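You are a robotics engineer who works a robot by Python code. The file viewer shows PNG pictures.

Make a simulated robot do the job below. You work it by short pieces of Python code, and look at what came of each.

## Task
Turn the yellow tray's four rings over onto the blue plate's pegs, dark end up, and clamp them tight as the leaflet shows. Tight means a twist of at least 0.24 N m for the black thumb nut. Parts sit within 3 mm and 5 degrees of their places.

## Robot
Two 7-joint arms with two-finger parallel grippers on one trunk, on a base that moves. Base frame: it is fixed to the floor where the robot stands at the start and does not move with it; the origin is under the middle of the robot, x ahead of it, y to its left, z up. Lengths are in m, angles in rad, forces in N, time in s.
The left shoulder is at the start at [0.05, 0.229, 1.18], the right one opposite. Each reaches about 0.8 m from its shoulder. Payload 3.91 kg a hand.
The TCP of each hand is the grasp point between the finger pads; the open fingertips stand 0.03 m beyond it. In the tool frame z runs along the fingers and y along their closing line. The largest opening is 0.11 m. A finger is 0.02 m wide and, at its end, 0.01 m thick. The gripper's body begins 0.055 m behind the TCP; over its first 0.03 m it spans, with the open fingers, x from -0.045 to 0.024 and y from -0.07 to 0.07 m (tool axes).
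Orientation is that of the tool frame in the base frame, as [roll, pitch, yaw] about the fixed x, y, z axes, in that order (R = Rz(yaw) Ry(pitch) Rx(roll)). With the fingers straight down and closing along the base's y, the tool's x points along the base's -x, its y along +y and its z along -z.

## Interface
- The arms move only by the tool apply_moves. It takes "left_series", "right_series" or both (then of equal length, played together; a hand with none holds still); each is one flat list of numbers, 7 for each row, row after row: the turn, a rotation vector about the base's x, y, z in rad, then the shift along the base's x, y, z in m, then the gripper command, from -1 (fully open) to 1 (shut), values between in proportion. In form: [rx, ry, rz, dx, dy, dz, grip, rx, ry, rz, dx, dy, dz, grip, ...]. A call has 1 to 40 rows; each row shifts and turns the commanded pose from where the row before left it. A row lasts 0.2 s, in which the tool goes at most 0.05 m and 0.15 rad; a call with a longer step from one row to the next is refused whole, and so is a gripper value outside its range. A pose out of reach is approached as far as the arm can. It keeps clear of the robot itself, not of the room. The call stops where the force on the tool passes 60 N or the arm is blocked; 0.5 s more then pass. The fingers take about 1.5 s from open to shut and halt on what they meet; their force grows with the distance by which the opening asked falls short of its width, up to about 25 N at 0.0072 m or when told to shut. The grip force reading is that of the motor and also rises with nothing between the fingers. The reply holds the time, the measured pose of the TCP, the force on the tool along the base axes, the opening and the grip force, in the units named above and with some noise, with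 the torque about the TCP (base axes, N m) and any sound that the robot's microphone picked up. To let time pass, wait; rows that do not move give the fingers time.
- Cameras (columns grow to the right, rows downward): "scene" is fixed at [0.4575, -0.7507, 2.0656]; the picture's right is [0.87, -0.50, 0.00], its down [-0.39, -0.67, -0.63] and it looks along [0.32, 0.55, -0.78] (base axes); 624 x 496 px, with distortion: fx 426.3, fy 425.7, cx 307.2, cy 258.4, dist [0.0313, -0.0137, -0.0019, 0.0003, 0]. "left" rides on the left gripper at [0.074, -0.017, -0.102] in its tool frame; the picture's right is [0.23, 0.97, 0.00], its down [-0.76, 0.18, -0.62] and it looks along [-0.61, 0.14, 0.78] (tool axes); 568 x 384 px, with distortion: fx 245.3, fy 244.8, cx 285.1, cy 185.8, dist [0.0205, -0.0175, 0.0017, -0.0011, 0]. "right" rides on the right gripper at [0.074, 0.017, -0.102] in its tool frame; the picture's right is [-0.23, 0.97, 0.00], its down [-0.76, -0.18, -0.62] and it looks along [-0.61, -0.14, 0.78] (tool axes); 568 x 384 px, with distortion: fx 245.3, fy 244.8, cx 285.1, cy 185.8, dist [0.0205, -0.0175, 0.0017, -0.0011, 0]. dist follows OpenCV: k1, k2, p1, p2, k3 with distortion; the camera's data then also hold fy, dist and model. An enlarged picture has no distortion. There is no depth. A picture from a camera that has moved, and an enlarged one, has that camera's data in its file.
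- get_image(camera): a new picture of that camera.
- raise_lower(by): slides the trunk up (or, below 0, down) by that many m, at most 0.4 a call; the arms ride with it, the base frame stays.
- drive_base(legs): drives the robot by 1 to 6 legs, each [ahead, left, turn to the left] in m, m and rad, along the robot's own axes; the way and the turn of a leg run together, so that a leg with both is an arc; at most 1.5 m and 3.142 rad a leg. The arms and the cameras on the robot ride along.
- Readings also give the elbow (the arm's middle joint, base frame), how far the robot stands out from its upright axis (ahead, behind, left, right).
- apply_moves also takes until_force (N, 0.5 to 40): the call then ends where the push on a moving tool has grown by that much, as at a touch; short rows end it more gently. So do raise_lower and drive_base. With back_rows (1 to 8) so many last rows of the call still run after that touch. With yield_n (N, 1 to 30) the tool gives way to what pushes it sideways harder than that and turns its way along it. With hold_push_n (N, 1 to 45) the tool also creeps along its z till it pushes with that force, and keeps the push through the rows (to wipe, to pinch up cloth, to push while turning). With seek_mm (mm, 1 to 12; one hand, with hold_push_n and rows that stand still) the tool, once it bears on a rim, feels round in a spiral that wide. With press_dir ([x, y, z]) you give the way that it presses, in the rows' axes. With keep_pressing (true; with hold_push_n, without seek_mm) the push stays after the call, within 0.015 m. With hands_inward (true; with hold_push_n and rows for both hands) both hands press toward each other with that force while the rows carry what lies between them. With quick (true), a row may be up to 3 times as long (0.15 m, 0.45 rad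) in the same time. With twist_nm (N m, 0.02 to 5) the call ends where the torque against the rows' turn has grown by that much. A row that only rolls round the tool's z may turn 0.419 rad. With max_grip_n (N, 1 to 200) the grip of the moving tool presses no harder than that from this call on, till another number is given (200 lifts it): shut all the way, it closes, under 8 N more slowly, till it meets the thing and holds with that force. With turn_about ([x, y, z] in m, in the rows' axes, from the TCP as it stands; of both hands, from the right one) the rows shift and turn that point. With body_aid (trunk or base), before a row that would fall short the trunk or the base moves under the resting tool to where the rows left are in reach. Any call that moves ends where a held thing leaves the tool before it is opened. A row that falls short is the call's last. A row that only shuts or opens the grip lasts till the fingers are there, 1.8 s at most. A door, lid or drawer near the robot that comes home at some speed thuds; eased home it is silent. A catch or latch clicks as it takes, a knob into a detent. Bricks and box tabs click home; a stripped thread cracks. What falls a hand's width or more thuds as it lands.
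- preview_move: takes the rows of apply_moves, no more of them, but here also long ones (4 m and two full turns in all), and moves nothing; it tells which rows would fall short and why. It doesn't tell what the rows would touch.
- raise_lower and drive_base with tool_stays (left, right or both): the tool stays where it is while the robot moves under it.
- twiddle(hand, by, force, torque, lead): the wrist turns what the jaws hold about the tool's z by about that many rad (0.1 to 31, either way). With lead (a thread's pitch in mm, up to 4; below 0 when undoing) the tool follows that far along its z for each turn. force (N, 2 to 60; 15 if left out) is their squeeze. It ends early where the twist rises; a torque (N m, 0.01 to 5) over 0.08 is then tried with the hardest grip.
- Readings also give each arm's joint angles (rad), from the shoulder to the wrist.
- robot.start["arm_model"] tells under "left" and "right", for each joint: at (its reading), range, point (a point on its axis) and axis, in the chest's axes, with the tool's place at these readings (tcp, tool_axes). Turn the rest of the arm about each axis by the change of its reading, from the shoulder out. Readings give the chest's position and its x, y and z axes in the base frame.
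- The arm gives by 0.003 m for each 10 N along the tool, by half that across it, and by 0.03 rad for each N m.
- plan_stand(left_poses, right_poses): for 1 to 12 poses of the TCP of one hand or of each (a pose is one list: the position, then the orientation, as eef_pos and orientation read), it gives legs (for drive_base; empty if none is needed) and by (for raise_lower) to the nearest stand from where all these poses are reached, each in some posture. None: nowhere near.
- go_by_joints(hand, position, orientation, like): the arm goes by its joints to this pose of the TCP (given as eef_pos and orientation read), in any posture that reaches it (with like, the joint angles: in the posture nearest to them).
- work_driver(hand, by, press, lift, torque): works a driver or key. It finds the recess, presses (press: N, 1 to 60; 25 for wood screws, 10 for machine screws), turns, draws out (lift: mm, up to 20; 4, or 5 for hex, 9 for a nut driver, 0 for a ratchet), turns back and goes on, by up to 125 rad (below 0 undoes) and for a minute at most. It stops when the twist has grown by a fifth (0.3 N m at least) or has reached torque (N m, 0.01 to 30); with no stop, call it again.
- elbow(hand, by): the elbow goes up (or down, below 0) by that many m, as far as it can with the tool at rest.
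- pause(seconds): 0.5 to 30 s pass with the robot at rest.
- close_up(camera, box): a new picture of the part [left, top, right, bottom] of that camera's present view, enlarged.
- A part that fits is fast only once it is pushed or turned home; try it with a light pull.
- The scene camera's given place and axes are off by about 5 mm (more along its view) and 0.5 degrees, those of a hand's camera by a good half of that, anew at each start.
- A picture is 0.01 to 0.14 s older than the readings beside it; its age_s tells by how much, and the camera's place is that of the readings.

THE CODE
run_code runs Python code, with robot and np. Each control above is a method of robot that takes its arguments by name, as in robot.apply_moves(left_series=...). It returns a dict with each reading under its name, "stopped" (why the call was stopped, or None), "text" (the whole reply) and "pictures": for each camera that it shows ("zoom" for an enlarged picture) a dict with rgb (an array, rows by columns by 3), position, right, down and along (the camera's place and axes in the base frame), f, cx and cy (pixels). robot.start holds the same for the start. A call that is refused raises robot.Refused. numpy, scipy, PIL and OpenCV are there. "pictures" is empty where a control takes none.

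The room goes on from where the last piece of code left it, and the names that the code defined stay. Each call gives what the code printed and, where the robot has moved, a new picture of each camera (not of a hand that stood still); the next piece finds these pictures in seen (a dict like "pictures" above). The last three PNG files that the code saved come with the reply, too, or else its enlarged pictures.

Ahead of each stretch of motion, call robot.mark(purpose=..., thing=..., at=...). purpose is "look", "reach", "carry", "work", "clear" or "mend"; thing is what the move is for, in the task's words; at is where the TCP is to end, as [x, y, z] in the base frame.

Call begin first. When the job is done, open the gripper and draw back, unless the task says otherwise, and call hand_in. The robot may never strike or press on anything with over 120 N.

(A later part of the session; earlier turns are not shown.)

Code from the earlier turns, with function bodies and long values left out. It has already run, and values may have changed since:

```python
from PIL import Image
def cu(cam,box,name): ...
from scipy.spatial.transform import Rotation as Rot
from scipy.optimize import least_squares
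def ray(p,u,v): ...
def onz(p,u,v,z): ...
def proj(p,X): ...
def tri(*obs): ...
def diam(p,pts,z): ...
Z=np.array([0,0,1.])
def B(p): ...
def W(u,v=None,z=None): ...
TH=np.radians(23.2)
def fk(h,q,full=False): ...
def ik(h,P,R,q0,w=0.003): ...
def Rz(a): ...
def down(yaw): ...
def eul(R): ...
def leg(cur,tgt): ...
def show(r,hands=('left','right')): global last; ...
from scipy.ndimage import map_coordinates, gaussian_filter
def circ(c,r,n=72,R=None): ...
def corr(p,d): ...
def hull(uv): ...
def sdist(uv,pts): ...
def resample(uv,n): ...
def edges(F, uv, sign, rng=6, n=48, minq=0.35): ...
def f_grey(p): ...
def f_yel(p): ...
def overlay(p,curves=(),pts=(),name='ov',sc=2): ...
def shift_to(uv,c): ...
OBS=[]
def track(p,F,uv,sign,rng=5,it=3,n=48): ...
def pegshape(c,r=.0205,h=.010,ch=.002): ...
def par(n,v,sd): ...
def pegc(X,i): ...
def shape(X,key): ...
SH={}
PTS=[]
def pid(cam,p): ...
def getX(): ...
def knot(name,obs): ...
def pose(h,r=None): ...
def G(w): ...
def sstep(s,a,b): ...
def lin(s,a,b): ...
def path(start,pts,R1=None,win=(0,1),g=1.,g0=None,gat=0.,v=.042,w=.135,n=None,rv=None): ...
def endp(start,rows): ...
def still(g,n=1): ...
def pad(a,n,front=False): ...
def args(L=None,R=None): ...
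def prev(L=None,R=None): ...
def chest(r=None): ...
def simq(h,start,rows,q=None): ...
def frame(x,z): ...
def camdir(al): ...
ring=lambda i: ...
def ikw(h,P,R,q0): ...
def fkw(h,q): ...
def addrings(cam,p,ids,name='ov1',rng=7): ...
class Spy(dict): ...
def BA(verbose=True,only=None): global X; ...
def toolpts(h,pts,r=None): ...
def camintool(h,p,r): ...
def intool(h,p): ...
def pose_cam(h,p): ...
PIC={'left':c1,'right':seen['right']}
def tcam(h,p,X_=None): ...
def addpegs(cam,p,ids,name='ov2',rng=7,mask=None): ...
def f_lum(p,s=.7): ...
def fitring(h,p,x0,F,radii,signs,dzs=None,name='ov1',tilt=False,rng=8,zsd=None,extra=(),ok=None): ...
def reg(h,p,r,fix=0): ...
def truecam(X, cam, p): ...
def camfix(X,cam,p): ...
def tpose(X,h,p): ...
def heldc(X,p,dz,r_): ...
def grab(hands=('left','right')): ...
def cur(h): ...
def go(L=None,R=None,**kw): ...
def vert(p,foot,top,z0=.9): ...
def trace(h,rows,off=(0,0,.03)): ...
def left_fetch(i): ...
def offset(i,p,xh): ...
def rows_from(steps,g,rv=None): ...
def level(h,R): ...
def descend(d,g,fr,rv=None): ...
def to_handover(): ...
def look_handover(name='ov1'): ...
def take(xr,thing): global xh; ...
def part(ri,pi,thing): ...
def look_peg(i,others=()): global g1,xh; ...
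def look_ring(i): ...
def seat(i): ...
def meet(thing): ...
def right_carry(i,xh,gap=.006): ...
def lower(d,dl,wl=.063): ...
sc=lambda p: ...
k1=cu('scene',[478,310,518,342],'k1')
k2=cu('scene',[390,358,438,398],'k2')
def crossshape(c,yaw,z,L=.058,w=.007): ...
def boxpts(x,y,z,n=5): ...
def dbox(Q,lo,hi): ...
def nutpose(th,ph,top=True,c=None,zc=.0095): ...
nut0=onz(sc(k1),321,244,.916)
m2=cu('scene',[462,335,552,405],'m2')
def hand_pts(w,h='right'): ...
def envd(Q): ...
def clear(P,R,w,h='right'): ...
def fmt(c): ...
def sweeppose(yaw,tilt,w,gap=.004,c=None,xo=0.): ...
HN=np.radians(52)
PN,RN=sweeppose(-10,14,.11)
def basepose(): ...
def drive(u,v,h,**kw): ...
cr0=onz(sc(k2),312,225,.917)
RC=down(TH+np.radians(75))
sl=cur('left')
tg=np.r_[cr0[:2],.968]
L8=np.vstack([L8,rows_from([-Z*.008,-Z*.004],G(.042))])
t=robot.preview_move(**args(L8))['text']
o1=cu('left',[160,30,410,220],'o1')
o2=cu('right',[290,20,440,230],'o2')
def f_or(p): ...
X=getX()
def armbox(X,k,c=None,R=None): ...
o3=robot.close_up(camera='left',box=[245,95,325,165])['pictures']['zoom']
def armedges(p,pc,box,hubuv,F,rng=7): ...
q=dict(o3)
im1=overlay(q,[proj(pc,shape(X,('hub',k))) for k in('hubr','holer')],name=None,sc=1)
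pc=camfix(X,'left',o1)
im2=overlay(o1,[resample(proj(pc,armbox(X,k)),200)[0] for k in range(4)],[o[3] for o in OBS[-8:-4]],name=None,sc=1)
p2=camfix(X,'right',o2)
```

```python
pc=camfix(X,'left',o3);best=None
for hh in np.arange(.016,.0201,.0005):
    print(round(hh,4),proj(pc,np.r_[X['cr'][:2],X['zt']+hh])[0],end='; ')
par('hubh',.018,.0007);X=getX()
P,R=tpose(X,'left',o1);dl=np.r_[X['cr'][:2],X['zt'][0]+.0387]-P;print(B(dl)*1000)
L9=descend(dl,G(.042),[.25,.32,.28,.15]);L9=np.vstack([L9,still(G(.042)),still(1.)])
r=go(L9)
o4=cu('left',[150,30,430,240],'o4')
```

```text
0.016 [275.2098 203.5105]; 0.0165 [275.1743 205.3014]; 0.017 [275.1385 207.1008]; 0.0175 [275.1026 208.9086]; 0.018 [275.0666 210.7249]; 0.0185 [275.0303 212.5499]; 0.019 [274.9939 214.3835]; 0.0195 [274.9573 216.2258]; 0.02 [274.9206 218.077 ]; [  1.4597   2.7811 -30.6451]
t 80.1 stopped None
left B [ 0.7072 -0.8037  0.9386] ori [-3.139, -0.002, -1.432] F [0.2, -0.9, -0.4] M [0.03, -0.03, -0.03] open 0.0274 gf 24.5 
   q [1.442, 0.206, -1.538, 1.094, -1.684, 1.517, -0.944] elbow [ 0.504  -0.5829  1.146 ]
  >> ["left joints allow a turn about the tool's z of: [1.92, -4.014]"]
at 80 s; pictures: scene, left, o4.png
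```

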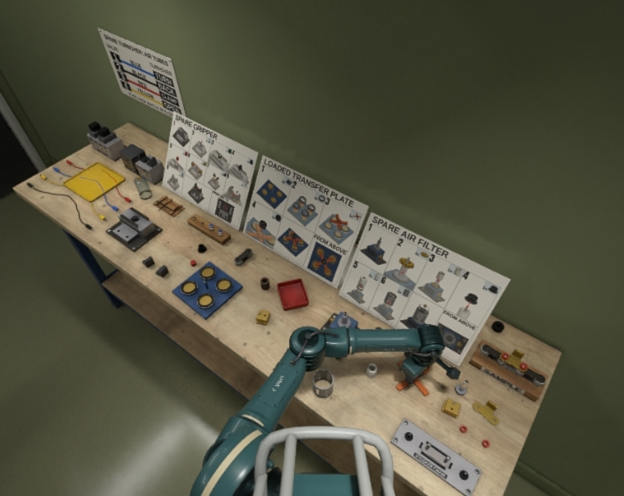

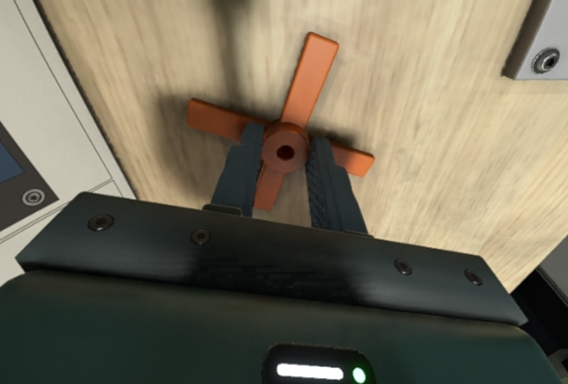

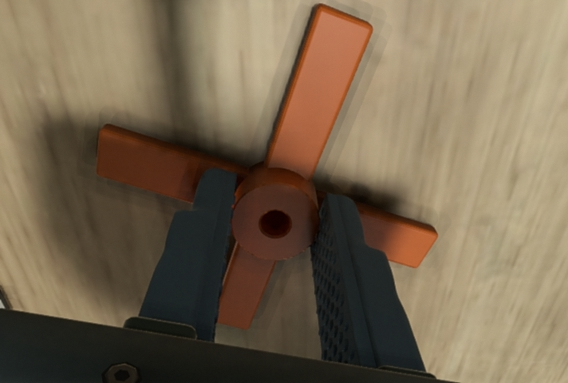

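```python
def fitcross(p,x0,name='ov1',tilt=True,use=(0,1,2,3)):
    q=tcam('left',p);F=f_or(p);x=np.array(x0,float)
    def cR(x):
        R_=Rot.from_rotvec([x[4],x[5],0]).as_matrix()@np.diag([1,-1,-1.])@Rz(x[3]);return x[:3],R_
    for it in range(3):
        c,R_=cR(x);hub=proj(q,np.vstack([circ(c+R_[:,2]*h_,.014,40,R_) for h_ in(0,.018)]));Es=[]
        fing=[proj(q,boxpts((-.011,.011),(sg*.013,sg*.030),(-.05,.031),2)) for sg in(1,-1)]
        for k in use:
            uv=proj(q,armbox(X,k,c,R_));E=edges(F,uv,1,8 if it==0 else 4,110,minq=.4);E=E[sdist(hub,E)>8]
            for f_ in fing: E=E[sdist(f_,E)>3]
            Es.append(E)
        s=least_squares(lambda x:np.concatenate([sdist(proj(q,armbox(X,k,*cR(x))),E) for k,E in zip(use,Es) if len(E)]+[x[4:]*(10 if tilt else 3000)]),x,loss='soft_l1',f_scale=.5,x_scale=[.001]*3+[.01]*3);x=s.x
    c,R_=cR(x);overlay(p,[resample(proj(q,armbox(X,k,c,R_)),200)[0] for k in use]+[proj(q,circ(c+R_[:,2]*.018,r_,60,R_)) for r_ in(.014,.0045)],Es,name)
    print('cross in left: bottom centre mm',x[:3]*1000,'yaw',np.degrees(x[3]),'tilt',np.degrees(x[4:]),'rms',np.sqrt(np.median(s.fun**2)));return x,c,R_
P,R=cur('left');Rin=R.T@Rz(X['cr'][2]);a0=np.arctan2(*(np.diag([1,-1,-1.])@Rin)[1::-1,0])
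xc,cc,Rcc=fitcross(o4,[0,0,.0387,a0,0,0])
yawc=np.arctan2(*(R@Rcc)[1::-1,0]);want=X['plate'][2]+np.pi/4-np.pi/2;print(np.degrees([yawc,want]))
RCP=Rz(want-yawc)@RC
sl=cur('left');tgL=W(.55,-.70,1.07)
L10=path(sl,[sl[0]+[0,0,.07],sl[0]+[0,0,.13],tgL],RCP,win=(.25,1),g=1.)
t=robot.preview_move(**args(L10))['text'];print(t);assert 'every row' in t
robot.mark(purpose='carry',thing='orange cross',at=tgL.tolist())
r=go(L10)
# nut reach from the planned stand
cN=W(.17,-.92,1.18);RcN=Rz(TH+HN);c,Rc=chest();P0,R0=cur('right');P0=cN+RcN@Rc.T@(P0-c);R0=RcN@Rc.T@R0;print(B(P0))
rowsN=path((P0,R0),[W(.86,-1.0,1.08),W(.975,-1.0,1.05),W(.987,-.99,.99),PN+[0,0,.025]],RN,g=-1.);rowsN=np.vstack([rowsN,rows_from([-Z*.025],-1.)])
q=np.array(last['right_joint angles']);s=(P0,R0)
for row in rowsN:
    s=endp(s,[row]);q,e=ik('right',RcN.T@(s[0]-cN),RcN.T@s[1],q);print(B(s[0]),q.round(2),round(e,4),B(cN+RcN@fk('right',q,True)[2][3]).round(2),fmt(clear(*s,.11)))
```

```text
cross in left: bottom centre mm [ 0.4383  0.0535 37.9925] yaw 84.539152779405 tilt [-0.0359 -0.2742] rms 0.144485917986799
[  2.4842 -25.2906]
every row is in reach
t 82.4 stopped None
left B [ 0.5508 -0.6988  1.0719] ori [3.134, 0.004, -1.906] F [0.9, -0.6, -2.8] M [-0.03, -0.01, 0.0] open 0.0273 gf 25.3 
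   q [1.637, 0.756, -1.386, 1.981, -1.433, 1.768, -1.065] elbow [ 0.4382 -0.4252  1.1994]
  >> ["left joints allow a turn about the tool's z of: [1.92, -4.014]"]
[ 0.7326 -0.9421  1.0852]
[ 0.7504 -0.95    1.0844] [ 1.54  1.66 -1.24  2.07 -1.67  1.82 -1.69] 0.0 [ 0.62 -1.22  1.19] wall 260(body) board 112(fing) foot 159(fing) sample 136(fing)
[ 0.7828 -0.9635  1.0824] [ 1.53  1.66 -1.25  1.96 -1.7   1.79 -1.8 ] 0.0 [ 0.62 -1.22  1.19] wall 227(body) board 83(fing) foot 149(fing) sample 114(fing)
[ 0.8193 -0.9768  1.0791] [ 1.52  1.65 -1.26  1.82 -1.73  1.75 -1.93] 0.0 [ 0.62 -1.22  1.19] wall 191(body) board 54(fing) foot 144(fing) sample 91(fing)
[ 0.8564 -0.9878  1.0741] [ 1.51  1.61 -1.27  1.67 -1.77  1.71 -2.04] 0.0 [ 0.63 -1.21  1.19] wall 154(body) board 35(fing) foot 141(fing) sample 68(fing)
[ 0.8938 -0.9955  1.0663] [ 1.5   1.56 -1.28  1.5  -1.8   1.67 -2.15] 0.0 [ 0.64 -1.19  1.18] wall 116(body) board 31(fing) foot 136(fing) sample 53(fing)
[ 0.9305 -0.9983  1.0534] [ 1.49  1.48 -1.29  1.31 -1.82  1.61 -2.26] 0.0 [ 0.65 -1.17  1.18] wall 80(body) board 32(body) foot 124(fing) sample 43(fing)
[ 0.9624 -0.9961  1.0314] [ 1.46  1.39 -1.31  1.12 -1.83  1.54 -2.34] 0.0 [ 0.67 -1.15  1.18] wall 48(body) board 24(body) foot 103(fing) sample 46(fing)
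[ 0.9824 -0.9887  0.9992] [ 1.41  1.31 -1.33  0.98 -1.82  1.44 -2.39] 0.0 [ 0.67 -1.13  1.17] wall 28(body) board 15(body) foot 70(fing) sample 55(fing)
[ 0.9894 -0.9766  0.9713] [ 1.36  1.25 -1.34  0.91 -1.81  1.38 -2.4 ] 0.0 [ 0.68 -1.11  1.16] wall 21(body) board 20(body) foot 40(fing) sample 43(body)
[ 0.9914 -0.9686  0.9581] [ 1.34  1.22 -1.35  0.88 -1.8   1.35 -2.39] 0.0 [ 0.68 -1.1   1.16] wall 19(body) board 20(cam) foot 24(fing) sample 35(body)
[ 0.9914 -0.9686  0.9331] [ 1.29  1.21 -1.36  0.86 -1.78  1.29 -2.39] 0.0 [ 0.68 -1.1   1.15] wall 19(body) board 19(cam) foot 9(fing) sample 27(body)
at 82 s; pictures: scene, left, ov1.png
```

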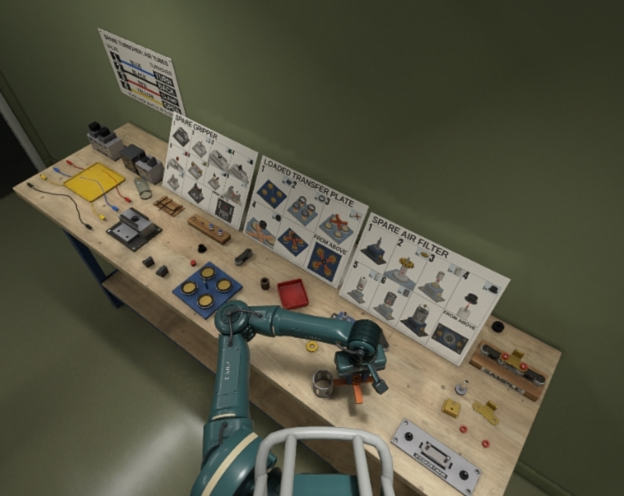

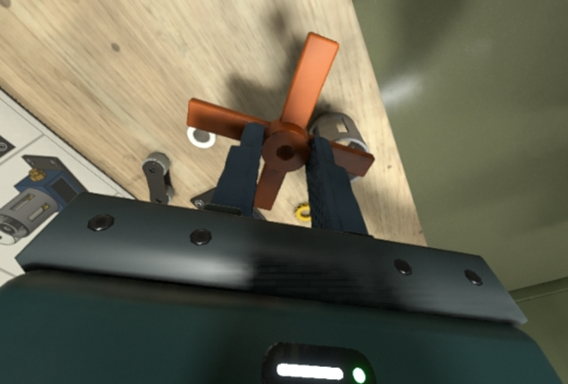

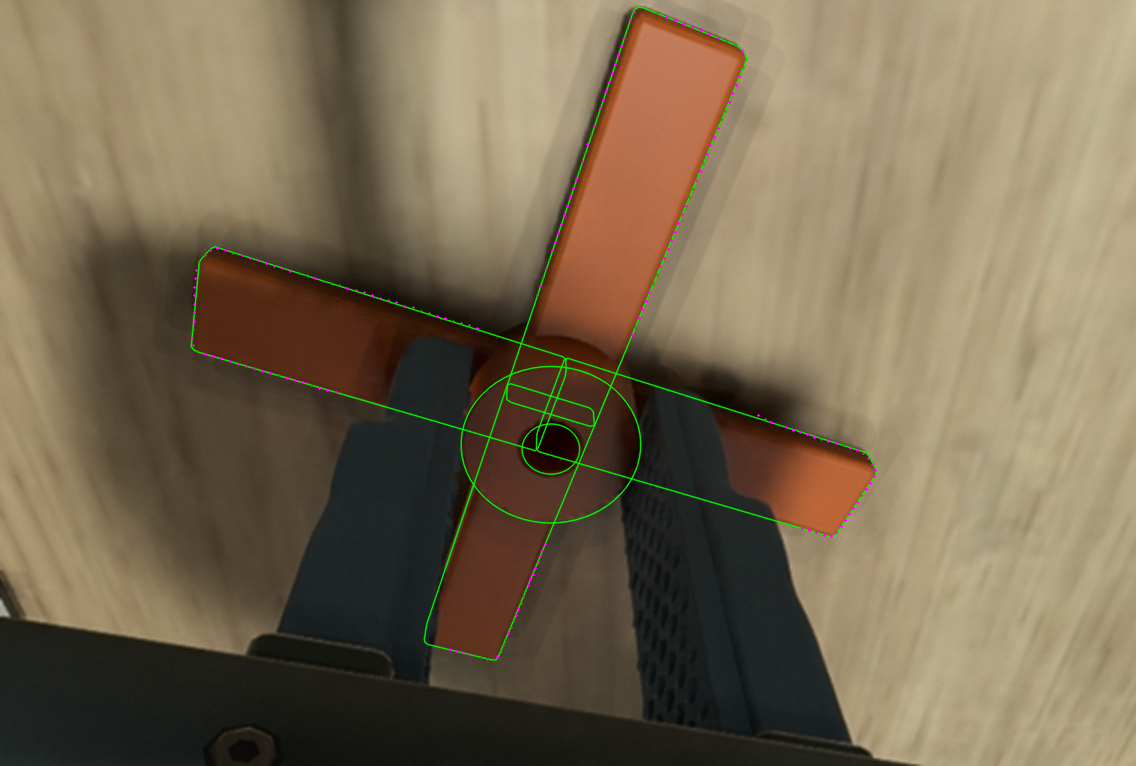

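```python
robot.mark(purpose='reach',thing='black thumb nut',at=PN.tolist())
r=drive(.16,-.92,52)
q1=cu('right',[170,100,420,250],'q1')
```

```text
[-0.01931099657049586, -0.06700687851947004, 0.9115349699150026]
t 85.2 stopped None
left B [ 0.2881 -0.5099  1.0708] ori [3.135, 0.003, -1.011] F [0.3, -0.1, -2.5] M [-0.02, 0.0, 0.0] open 0.0273 gf 24.8 
   q [1.635, 0.754, -1.388, 1.981, -1.435, 1.768, -1.065] elbow [ 0.0054 -0.4258  1.2023]
right B [ 0.7221 -0.95    1.0871] ori [-3.139, 0.241, -2.924] F [-0.1, 0.4, 0.3] M [-0.03, 0.0, -0.04] open 0.1095 gf 0.1 
   q [1.546, 1.642, -1.232, 2.126, -1.649, 1.834, -1.618] elbow [ 0.6083 -1.2204  1.1868]
base [ 0.1579 -0.9209  0.    ] 51.243380241019324 [0.459, 0.295, 0.49, 0.6]
at 85 s; pictures: scene, right, left, q1.png
```

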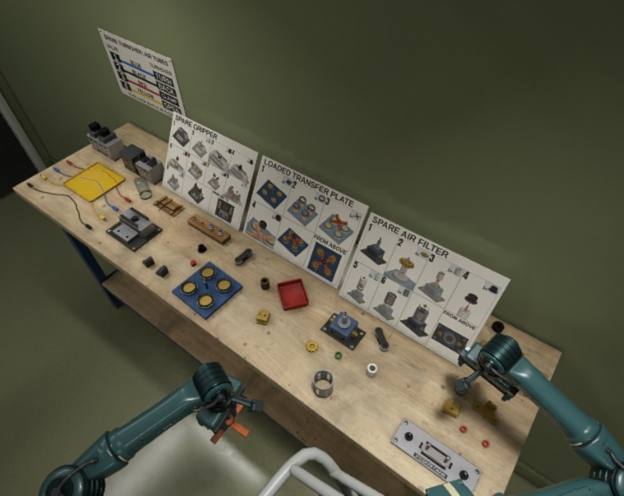

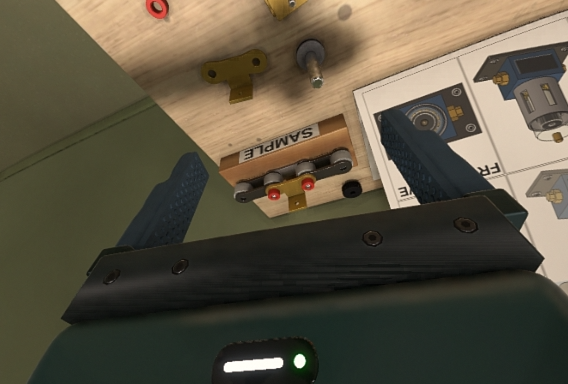

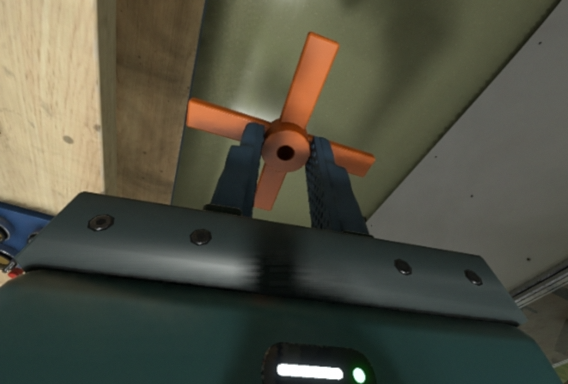

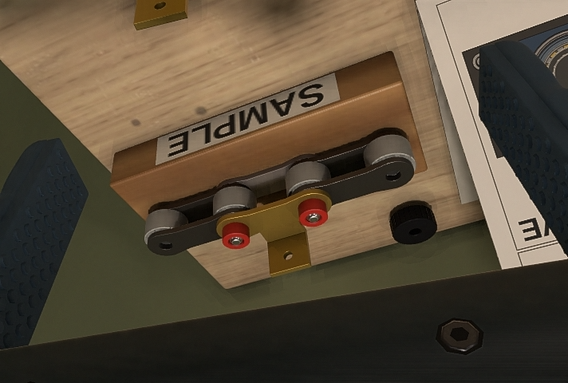

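```python
q2=cu('right',[325,160,400,215],'q2')
pq=camfix(X,'right',q1);pm=sc(m2)
for k,a,b in[('tab L',(373,100),(311,268)),('tab R',(437,137),(271,275)),('red',(302,147),(314,218)),('red2',(429,218),(237,241)),('hole',(172,95),(393,177)),('knot',(322,382),(200,110)),('block',(145,36),(428,172))]:
    P,e=tri((pm,*a),(pq,*b));print(k,B(P),np.round(e,4))
print('foot plate corner',B(onz(pq,462,203,.902)),'leaf corner',B(onz(camfix(X,'right',PIC['right']),353,91,.9)))
print('bench back',B(onz(pq,226,289,.9)),B(onz(pq,484,222,.9)))
o,d_=ray(pq,502,268);o=B(o);d_=B(d_);nrm=np.array([-.265,0,.149]);t=((np.array([.819,0,.9])-o)@nrm)/(d_@nrm);print('board edge',o+t*d_)
pn=camfix(X,'right',q2);overlay(q2,[proj(pn,circ(nut0,.017)),proj(pn,circ(nut0-[0,0,.016],.017))],name='ov1')
```

```text
tab L [ 0.9062 -0.9937  0.9904] [0.0007 0.0007]
tab R [ 0.9083 -1.0201  0.9862] [0.0005 0.0005]
red [ 0.8809 -0.9805  0.9745] [0.0003 0.0003]
red2 [ 0.8825 -1.0309  0.9726] [0.0008 0.0008]
hole [ 0.8788 -0.9314  0.9648] [0.0002 0.0002]
knot [ 0.8372 -1.0318  0.9001] [0.0002 0.0002]
block [ 0.9152 -0.9128  0.9397] [0.0007 0.0007]
foot plate corner [ 1.0116 -0.8936  0.902 ] leaf corner [ 0.8209 -0.8922  0.9   ]
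bench back [ 1.0425 -1.1155  0.9   ] [ 1.0496 -0.8801  0.9   ]
board edge [ 0.8918 -0.8934  1.0294]
at 85 s; pictures: q2.png, ov1.png
```

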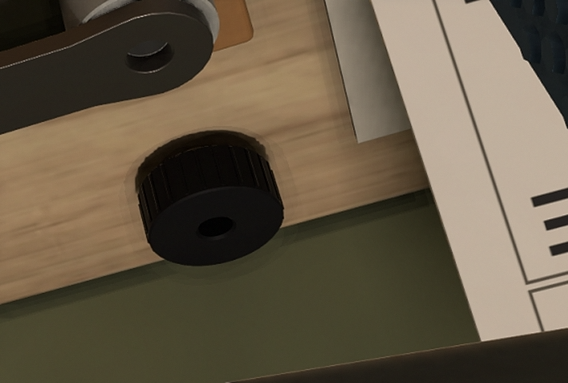

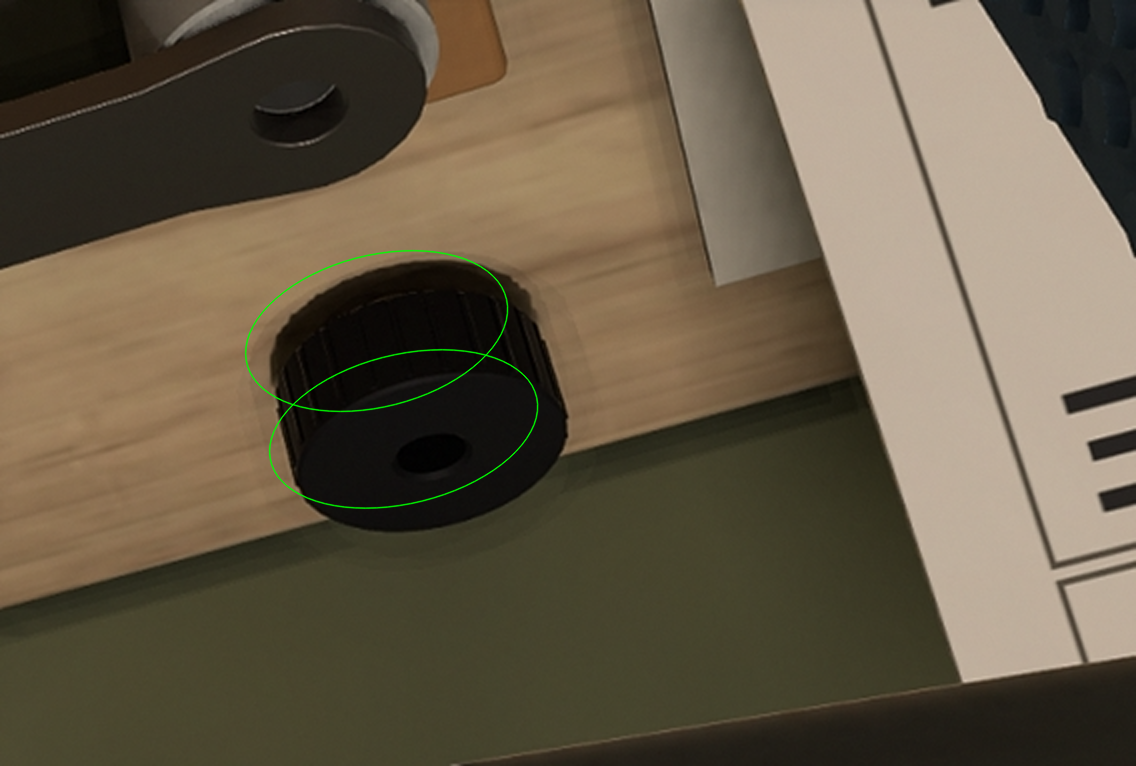

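```python
P,e=tri((sc(k1),321,244),(pn,216,226));print(B(P),e)
nut1=onz(pn,216,226,P[2]);print(B(nut1))
overlay(q2,[proj(pn,circ(nut1,.017)),proj(pn,circ(nut1-[0,0,.014],.017)),proj(pn,circ(np.r_[nut1[:2],.9],.010))],name='ov1')
ENV=dict(wall=1.046,leafv=-.8934)
def envd(Q):
    nrm=np.array([-.265,0,.149]);nrm/=np.linalg.norm(nrm);up=np.array([.149,0,.265]);Lb=np.linalg.norm(up);up/=Lb;q=Q-[.821,0,.9]
    return dict(wall=(ENV['wall']-Q[:,0]).min(),board=dbox(np.stack([q@nrm,Q[:,1],q@up],1),[-.005,ENV['leafv'],0],[0,-.47,Lb+.003]).min(),foot=dbox(Q,[.819,ENV['leafv'],.9],[1.012,-.47,.904]).min(),
      sample=min(dbox(Q,[.843,-1.105,.9],[.925,-.911,.932]).min(),dbox(Q,[.865,-1.1,.9],[.895,-.916,.966]).min(),dbox(Q,[.872,-1.045,.9],[.893,-.97,.976]).min(),dbox(Q,[.89,-1.022,.9],[.911,-.992,.992]).min()))
PN,RN=sweeppose(-10,13,.11,c=nut1);PN=PN+[0,0,.001];print(B(PN),fmt(clear(PN,RN,.11)))
sr=cur('right');HV=PN+W(-.004,-.006,.035)
R11=path(sr,[W(.86,-1.005,1.085),W(.975,-1.005,1.06),W(.985,-.995,1.0),HV],RN,g=-1.,v=.04)
s=sr
for row in R11:
    s=endp(s,[row]);print(B(s[0]),fmt(clear(*s,.11)))
prev(None,np.vstack([R11,rows_from([PN-HV],-1.)]))
```

```text
[ 1.0002 -0.9338  0.9233] [0.0005034794781474898, 0.0005034794781474433]
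[ 1.0001 -0.9333  0.9233]
[ 0.9876 -0.9656  0.9342] wall 23(body) board 18(cam) foot 8(fing) sample 26(body)
[ 0.7402 -0.957   1.0869] wall 271(body) board 123(fing) foot 164(fing) sample 136(fing)
[ 0.7737 -0.9693  1.0858] wall 237(body) board 95(fing) foot 155(fing) sample 112(fing)
[ 0.8112 -0.9817  1.0837] wall 200(body) board 66(fing) foot 150(fing) sample 94(fing)
[ 0.8492 -0.9922  1.0801] wall 161(body) board 46(fing) foot 148(fing) sample 75(fing)
[ 0.8876 -0.9999  1.0741] wall 123(body) board 39(fing) foot 145(fing) sample 61(fing)
[ 0.9255 -1.0033  1.0633] wall 85(body) board 38(fing) foot 135(fing) sample 53(fing)
[ 0.9591 -1.0014  1.043 ] wall 51(body) board 31(body) foot 116(fing) sample 52(fing)
[ 0.9795 -0.9938  1.0106] wall 31(body) board 22(body) foot 83(fing) sample 58(fing)
[ 0.9837 -0.9805  0.9823] wall 26(body) board 12(body) foot 52(fing) sample 47(body)
[ 0.9836 -0.9716  0.9692] wall 27(body) board 15(body) foot 36(fing) sample 37(body)
every row is in reach
at 85 s; pictures: scene, ov1.png
```

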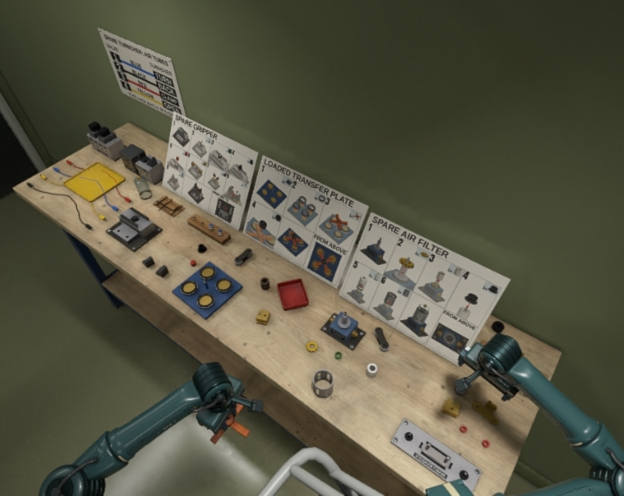

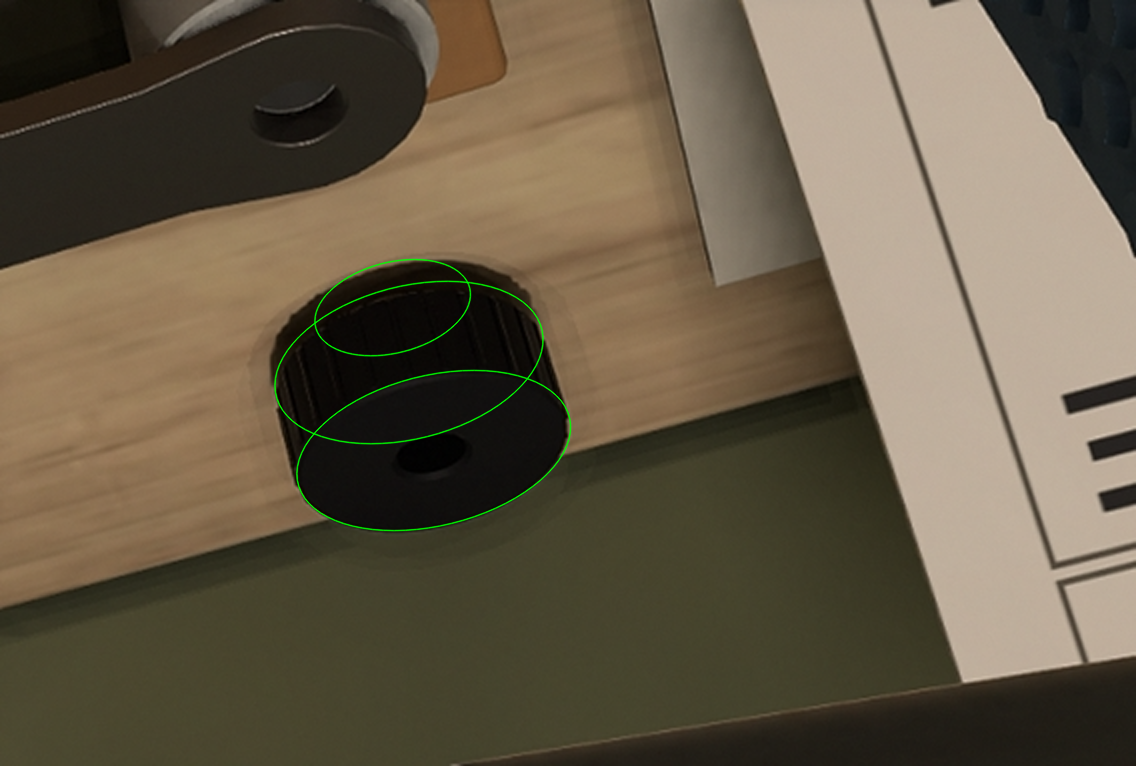

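```python
HV=PN+W(-.002,-.013,.036)
R11=path(sr,[W(.86,-1.005,1.085),W(.975,-1.008,1.06),W(.985,-1.0,1.0),HV+W(0,-.004,.008)],RN,g=-1.,v=.035)
R11=np.vstack([R11,rows_from([W(0,.003,-.005),W(0,.001,-.003)],-1.)])
s=sr;print(min(min(v[0] for v in clear(*endp(sr,R11[:k+1]),.11).values()) for k in range(len(R11))))
r=go(None,R11);print(B(HV),fmt(clear(*cur('right'),.11)))
q3=cu('right',[300,70,420,170],'q3');q4=cu('scene',[450,290,570,390],'q4')
```

```text
0.016023044495558567
t 88.2 stopped None
right B [ 0.9844 -0.9767  0.9693] ori [-3.141, 0.227, -2.91] F [0.0, 0.2, 0.2] M [-0.02, -0.01, -0.03] open 0.1095 gf 0.1 
   q [1.363, 1.182, -1.314, 0.792, -1.813, 1.384, -2.459] elbow [ 0.6686 -1.099   1.1602]
  >> ["right joints allow a turn about the tool's z of: [5.411, -0.524]"]
[ 0.9856 -0.9786  0.9702] wall 26(body) board 16(body) foot 39(fing) sample 38(body)
at 88 s; pictures: scene, right, q3.png, q4.png
```

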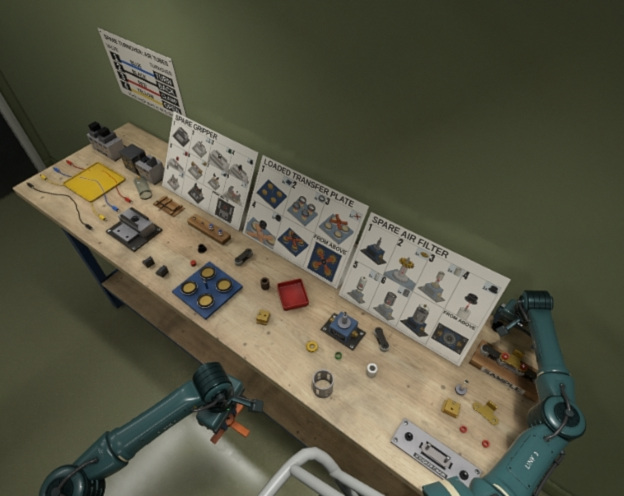

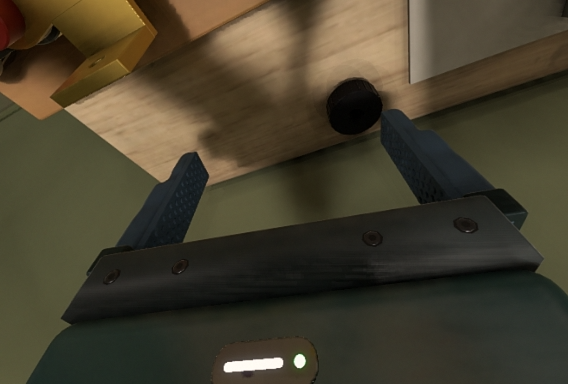

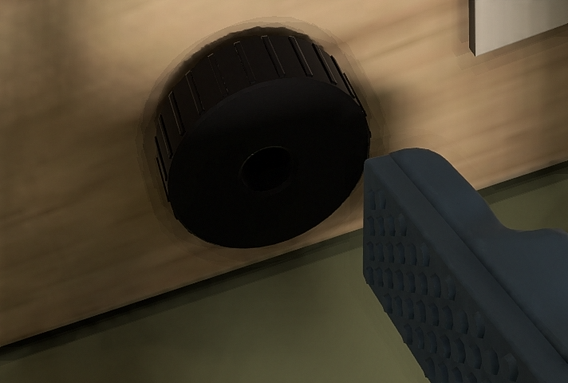

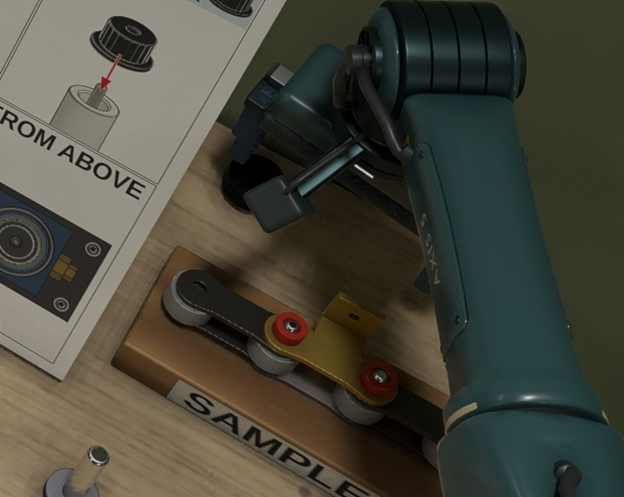

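```python
par('nut',[*nut1[:2],.921],.01);par('nutr',.017,.001);par('nutk',.013,.002);X=getX()
def nutshape(X,c=None,R=None):
    if c is None: c=X['nut'];R=np.eye(3)
    r_=X['nutr'][0];return np.vstack([circ(c,r_-.0007,72,R),circ(c-R[:,2]*.0007,r_,72,R),circ(c-R[:,2]*X['nutk'][0],r_,72,R)])
SH['nut']=lambda X,key:nutshape(X)
ims=[]
for cam,p,uv in(('right',q3,(266,170)),('right',q2,(216,226)),('scene',k1,(321,244))):
    PTS.append((cam,p,lambda X:X['nut'],np.array(uv,float)))
BA(only=('nut',))
for cam,p in(('right',q3),('right',q2),('scene',k1)):
    pc=camfix(X,cam,p);F=-f_lum(p);uv=proj(pc,nutshape(X));E=edges(F,uv,1,8,90,minq=.3)
    low=proj(pc,circ(X['nut']-[0,0,.019],.0175));topc=proj(pc,circ(X['nut'],.017));E=E[sdist(topc,E)<9]
    if p is q3: E=E[~((E[:,0]>355)&(E[:,1]>150))]
    OBS.append((cam,p,('nut',),E))
BA(only=('nut',));print(B(X['nut']))
for (cam,p,_,E) in OBS[-3:]:
    pc=camfix(X,cam,p);q=dict(p);q['rgb']=(255*(p['rgb']/255.)**.45).astype(np.uint8)
    ims.append(overlay(q,[proj(pc,circ(X['nut']-[0,0,dz],X['nutr'][0])) for dz in(0,.013)]+[proj(pc,circ(X['nut'],.0045))],[E],name=None,sc=1)[:383,:568])
Image.fromarray(np.hstack(ims)).save('ov1.png')
```

```text
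nut [ 1.2859 -0.4645  0.9243] +- [0.0013 0.0007 0.0016]
nutr [0.017] +- [0.001]
nutk [0.013] +- [0.002]
rms [0.3 0.2 0.3 0.2 0.3 0.2 0.3 0.2 0.3 0.2 0.4 0.2 0.4 0.4 0.5 0.3 0.4 0.4 0.4 0.2 0.2 0.2 0.3 0.2 0.4 0.3 0.2 0.2 0.2 0.2 0.3 0.2 0.3 0.3 0.3 0.4 0.4
 0.3 0.2 0.3 0.3 0.4 0.3 0.3 0.2 0.6 0.4 0.4 0.2 0.7 0.3 0.3 0.4 0.2 0.7 0.4 0.3 0.2 0.2 0.2 0.2 0.8 0.1 0.1 0.1 0.1 0.1 0.5 0.5 0.3 0.  0.  0.1 0.1
 0.1 0.5 0.7 0.2 0.2 0.2 0.4 0.7 0.3 0.4 0.6 0.  0.4 0.3 0.4 0.2]
nut [ 1.2887 -0.4631  0.9211] +- [0.0006 0.0004 0.0008]
nutr [0.017] +- [0.0001]
nutk [0.013] +- [0.002]
rms [0.3 0.2 0.3 0.2 0.3 0.2 0.3 0.2 0.3 0.2 0.4 0.2 0.3 0.4 0.5 0.3 0.4 0.4 0.4 0.2 0.2 0.2 0.3 0.2 0.5 0.3 0.2 0.2 0.2 0.2 0.3 0.2 0.3 0.3 0.3 0.4 0.4
 0.3 0.2 0.3 0.3 0.4 0.3 0.3 0.2 0.6 0.4 0.4 0.2 0.8 0.3 0.3 0.4 0.2 0.7 0.4 0.3 0.2 0.2 0.2 0.2 0.8 0.1 0.1 0.1 0.1 0.1 0.7 0.3 0.4 0.5 0.5 0.4 0.
 0.  0.1 0.1 0.1 0.5 0.8 0.2 1.  1.  0.3 0.7 0.3 0.3 0.6 0.1 0.4 0.3 0.4 0.1]
[ 1.002  -0.9334  0.9211]
at 88 s; pictures: ov1.png
```

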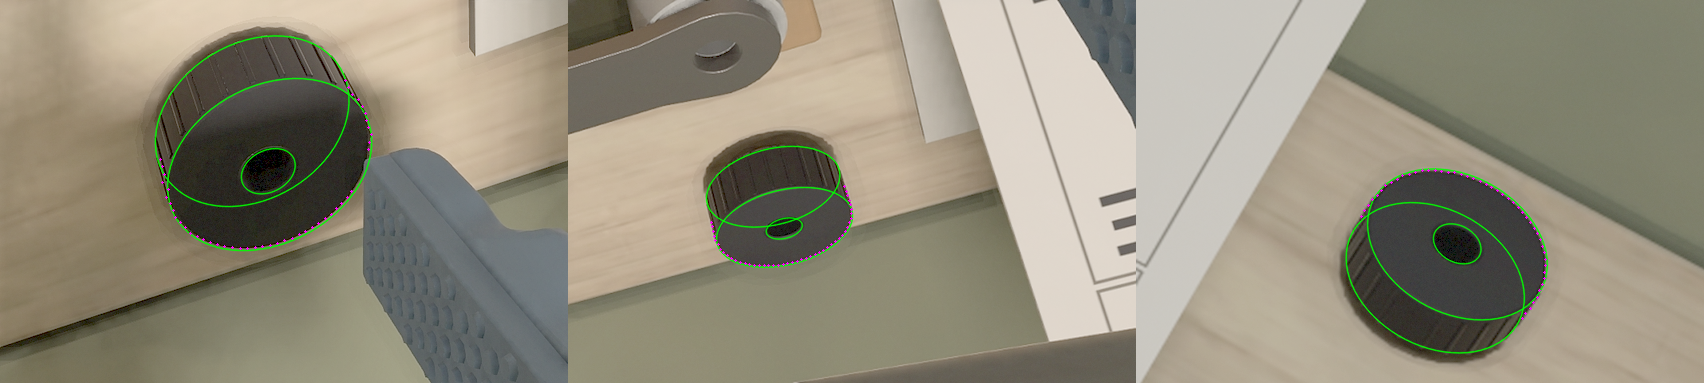

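```python
P,R=tpose(X,'right',q3);kc=X['nut']-[0,0,.0065]
PG=kc+R[:,2]*(.0085-.03)-R[:,1]*(.055-.017-.004);dn=PG-P;print(B(PG),B(dn)*1000,fmt(clear(PG,R,.11)))
lat=np.r_[dn[:2],0]
R12=rows_from([lat*.5+Z*dn[2]*.17,lat*.4+Z*dn[2]*.2,lat*.1+Z*dn[2]*.23,Z*dn[2]*.23,Z*dn[2]*.17],-1.)
print([fmt(clear(*endp((P,R),R12[:k+1]),.11)) for k in range(5)])
r=go(None,R12,until_force=5)
q5=cu('right',[270,60,450,200],'q5')
```

```text
[ 0.9914 -0.966   0.9356] [  6.9902  10.9036 -34.7763] wall 19(body) board 18(cam) foot 8(fing) sample 30(body)
['wall 22(body) board 21(body) foot 32(fing) sample 37(body)', 'wall 20(body) board 20(cam) foot 24(fing) sample 35(body)', 'wall 19(body) board 19(cam) foot 16(fing) sample 33(body)', 'wall 19(body) board 19(cam) foot 10(fing) sample 32(body)', 'wall 19(body) board 18(cam) foot 8(fing) sample 30(body)']
t 90.2 stopped None
right B [ 0.9926 -0.9675  0.9337] ori [-3.141, 0.227, -2.91] F [0.2, 0.7, 0.0] M [0.0, 0.02, -0.01] open 0.1095 gf 0.1 
   q [1.306, 1.1, -1.316, 0.667, -1.796, 1.306, -2.496] elbow [ 0.6727 -1.0735  1.1442]
  >> ["right joints allow a turn about the tool's z of: [5.411, -0.524]"]
at 90 s; pictures: scene, right, q5.png
```

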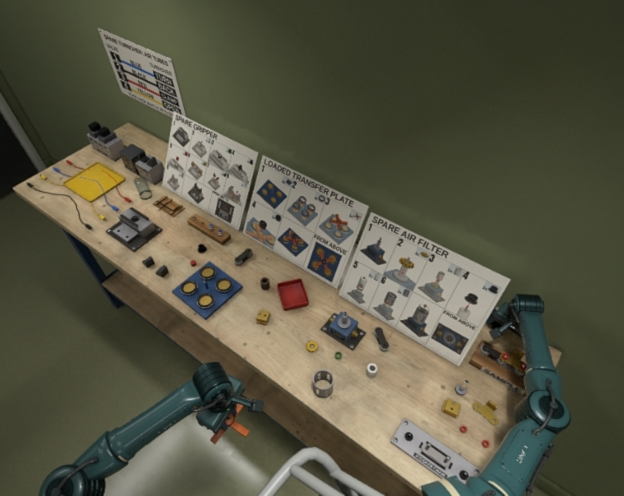

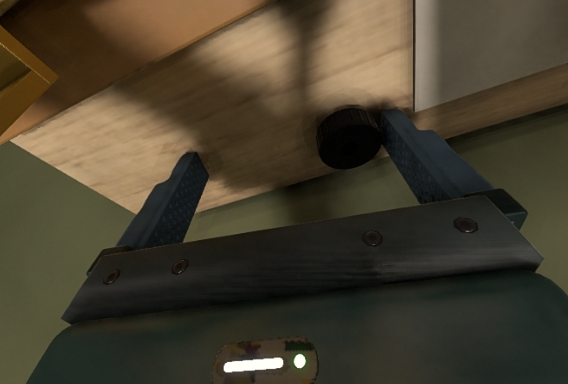

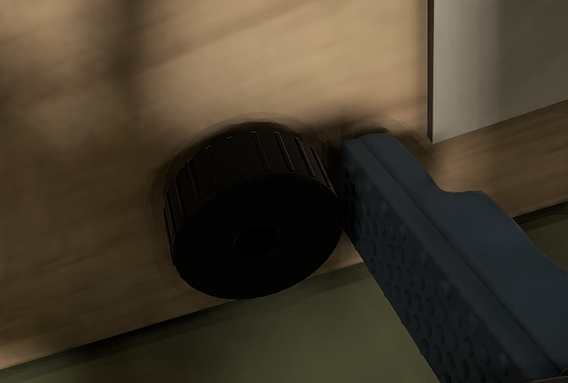

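```python
def fitnut(p,c0,Rn,name='ov1',tilt=False,w=.034,rng=8):
    # c0: top centre in the tool frame; Rn: nut axes in the tool frame (z up out of its top)
    q=tcam('right',p);F=-f_lum(p);x=np.r_[c0,0,0.]
    RR_=lambda x:Rn@Rot.from_rotvec([x[3],x[4],0]).as_matrix()
    fing=[proj(q,boxpts((-.0105,.0105),(sg*w/2,sg*(w/2+.016)),(-.05,.0305),2)) for sg in(1,-1)]
    for it in range(3):
        uv=proj(q,nutshape(X,x[:3],RR_(x)));E=edges(F,uv,1,rng if it==0 else 4,120,minq=.25)
        for f_ in fing: E=E[sdist(f_,E)>3]
        if not tilt: E=E[sdist(proj(q,circ(x[:3],.017,72,RR_(x))),E)<12]
        s=least_squares(lambda x:np.r_[sdist(proj(q,nutshape(X,x[:3],RR_(x))),E),x[3:]*(10 if tilt else 3000)],x,loss='soft_l1',f_scale=.5,x_scale=[.001]*3+[.01]*2);x=s.x
    g=dict(p);g['rgb']=(255*(p['rgb']/255.)**.45).astype(np.uint8);R_=RR_(x)
    overlay(g,[proj(q,circ(x[:3]-R_[:,2]*dz,r_,72,R_)) for dz,r_ in((0,X['nutr'][0]),(.013,X['nutr'][0]),(0,.0045))],[E],name)
    print('nut top in tool mm',x[:3]*1000,'knurl centre',(x[:3]-R_[:,2]*.0065)*1000,'tilt',np.degrees(x[3:]));return x[:3],R_
P,R=cur('right');cn,Rn=fitnut(q5,R.T@(X['nut']-P),R.T,w=.11,name=None)
kx=(cn-Rn[:,2]*.0065)
adj=R[:,0]*kx[0];adj[2]=.0012;print(B(adj)*1000)
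ws=np.linspace(.11,.036,9)[1:]
R13=np.vstack([rows_from([adj],-1.)]+[np.array([[0,0,0,0,0,0,G(w)]]) for w in ws[1::2]]+[still(1.)])
R13[0,6]=G(.106)
robot.mark(purpose='reach',thing='black thumb nut',at=(P+adj).tolist())
r=go(None,R13)
q6=cu('right',[215,85,365,200],'q6')
P,R=cur('right');cn,Rn=fitnut(q6,np.array([cn[0]-kx[0],0,cn[2]+.001]),R.T,rng=12)
```

```text
nut top in tool mm [-1.8028 34.8301 15.9632] knurl centre [-0.3425 34.834  22.2971] tilt [0.0012 0.0004]
[ 0.3288 -0.0572  1.2   ]
t 92.4 stopped None
right B [ 0.9937 -0.9683  0.9366] ori [-3.139, 0.227, -2.908] F [-0.3, -0.9, -0.7] M [-0.02, 0.0, -0.02] open 0.0326 gf 24.6 
   q [1.311, 1.098, -1.316, 0.661, -1.798, 1.309, -2.499] elbow [ 0.6732 -1.0707  1.1489]
  >> ["right joints allow a turn about the tool's z of: [5.411, -0.524]"]
nut top in tool mm [-3.4105 -0.5224 20.2084] knurl centre [-1.9465 -0.5095 26.5414] tilt [0.     0.0005]
at 92 s; pictures: scene, right, q6.png, ov1.png
```

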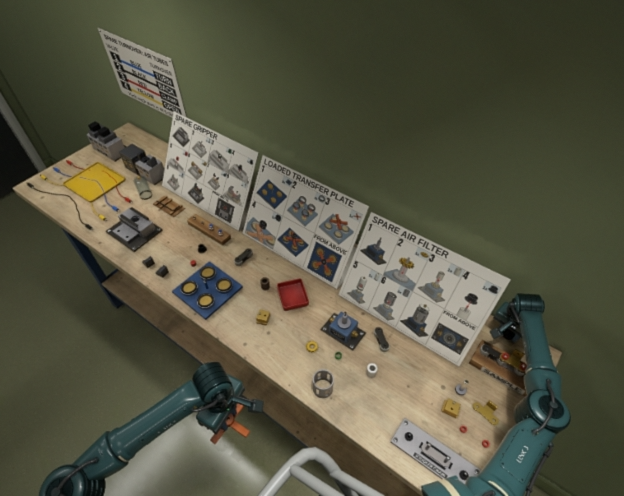

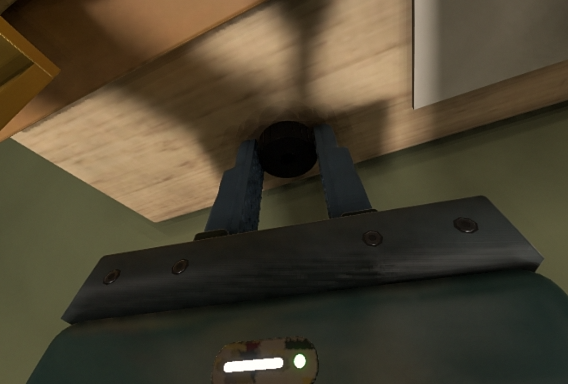

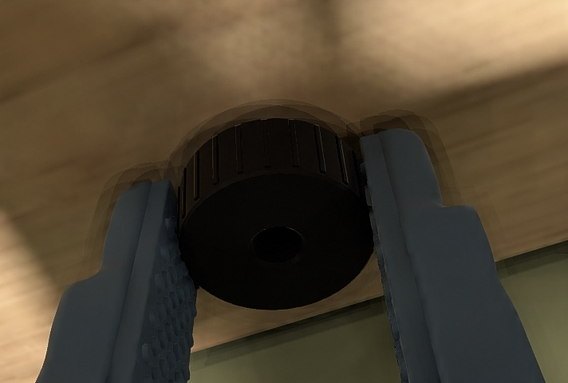

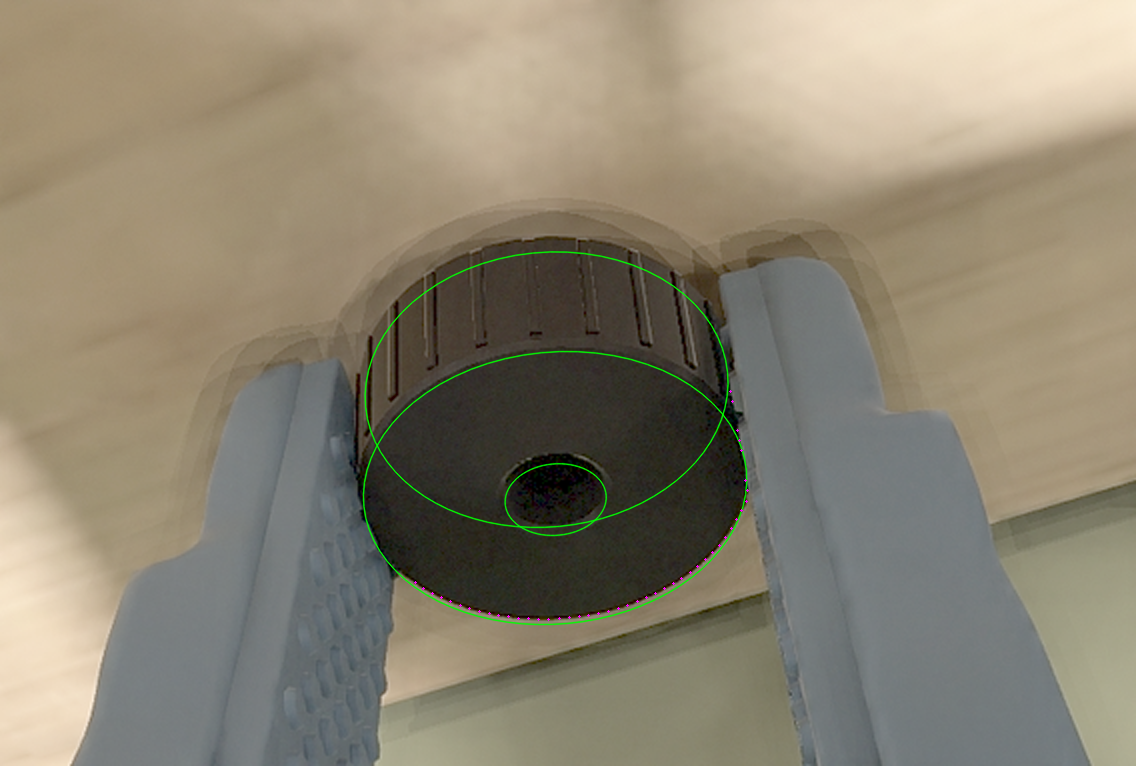

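```python
sr=cur('right');bp=basepose();PT=np.r_[bp[:2],0]+Rz(bp[2])@[.39,-.22,0]+[0,0,1.08];RT=Rz(np.radians(38))@sr[1];P=sr[0]
R14=path(sr,[P+W(0,-.008,.03),W(.988,-1.005,1.02),W(.96,-1.01,1.085),W(.80,-.99,1.09),PT],RT,win=(.5,1),g=1.,v=.04)
s=sr
for row in R14:
    s=endp(s,[row]);print(B(s[0]),fmt(clear(*s,.034)))
t=robot.preview_move(**args(None,R14))['text'];print(t);assert 'every row' in t
assert min(min(v[0] for v in clear(*endp(sr,R14[:k+1]),.034).values()) for k in range(len(R14)))>.012
robot.mark(purpose='carry',thing='black thumb nut',at=PT.tolist())
r=go(None,R14)
q7=cu('right',[215,85,365,200],'q7')
```

```text
[ 0.993  -0.9736  0.9551] wall 17(body) board 27(cam) foot 57(fing) sample 38(body)
[ 0.9904 -0.9863  0.9867] wall 20(body) board 19(body) foot 83(fing) sample 56(body)
[ 0.9836 -0.9999  1.0215] wall 27(body) board 28(body) foot 117(fing) sample 62(fing)
[ 0.9663 -1.0062  1.0541] wall 44(body) board 36(body) foot 146(fing) sample 57(fing)
[ 0.9336 -1.005   1.0727] wall 77(body) board 41(body) foot 161(fing) sample 52(fing)
[ 0.8969 -1.0002  1.0809] wall 113(body) board 49(body) foot 166(fing) sample 57(fing)
[ 0.8609 -0.9886  1.0844] wall 149(body) board 69(body) foot 164(fing) sample 67(fing)
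[ 0.8269 -0.9717  1.0858] wall 183(body) board 77(fing) foot 159(fing) sample 83(fing)
[ 0.7947 -0.9516  1.0862] wall 216(body) board 90(fing) foot 156(fing) sample 105(fing)
[ 0.7642 -0.9298  1.0861] wall 247(body) board 111(fing) foot 159(fing) sample 124(fing)
[ 0.7355 -0.9072  1.0856] wall 278(body) board 137(fing) foot 168(fing) sample 146(fing)
[ 0.7083 -0.8843  1.085 ] wall 304(body) board 160(fing) foot 180(fing) sample 166(fing)
[ 0.6822 -0.8611  1.0842] wall 328(body) board 180(fing) foot 192(fing) sample 188(fing)
[ 0.6565 -0.8372  1.0833] wall 353(body) board 200(fing) foot 206(fing) sample 212(fing)
[ 0.6309 -0.8125  1.0824] wall 377(body) board 220(fing) foot 223(fing) sample 238(fing)
[ 0.6049 -0.7867  1.0813] wall 401(body) board 241(fing) foot 240(fing) sample 267(fing)
[ 0.5839 -0.7654  1.0805] wall 419(body) board 258(fing) foot 256(fing) sample 292(fing)
[ 0.5734 -0.7545  1.08  ] wall 429(body) board 267(fing) foot 264(fing) sample 305(fing)
every row is in reach
t 96.6 stopped None
right B [ 0.5722 -0.7552  1.0787] ori [-3.14, 0.23, -2.251] F [-0.3, 0.5, 0.1] M [-0.02, 0.0, 0.0] open 0.0326 gf 25.2 
   q [1.564, 0.962, -1.26, 2.203, -1.627, 1.836, -1.531] elbow [ 0.6773 -1.0257  1.1866]
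  >> ["right joints allow a turn about the tool's z of: [4.538, -1.396]"]
at 97 s; pictures: scene, right, q7.png
```

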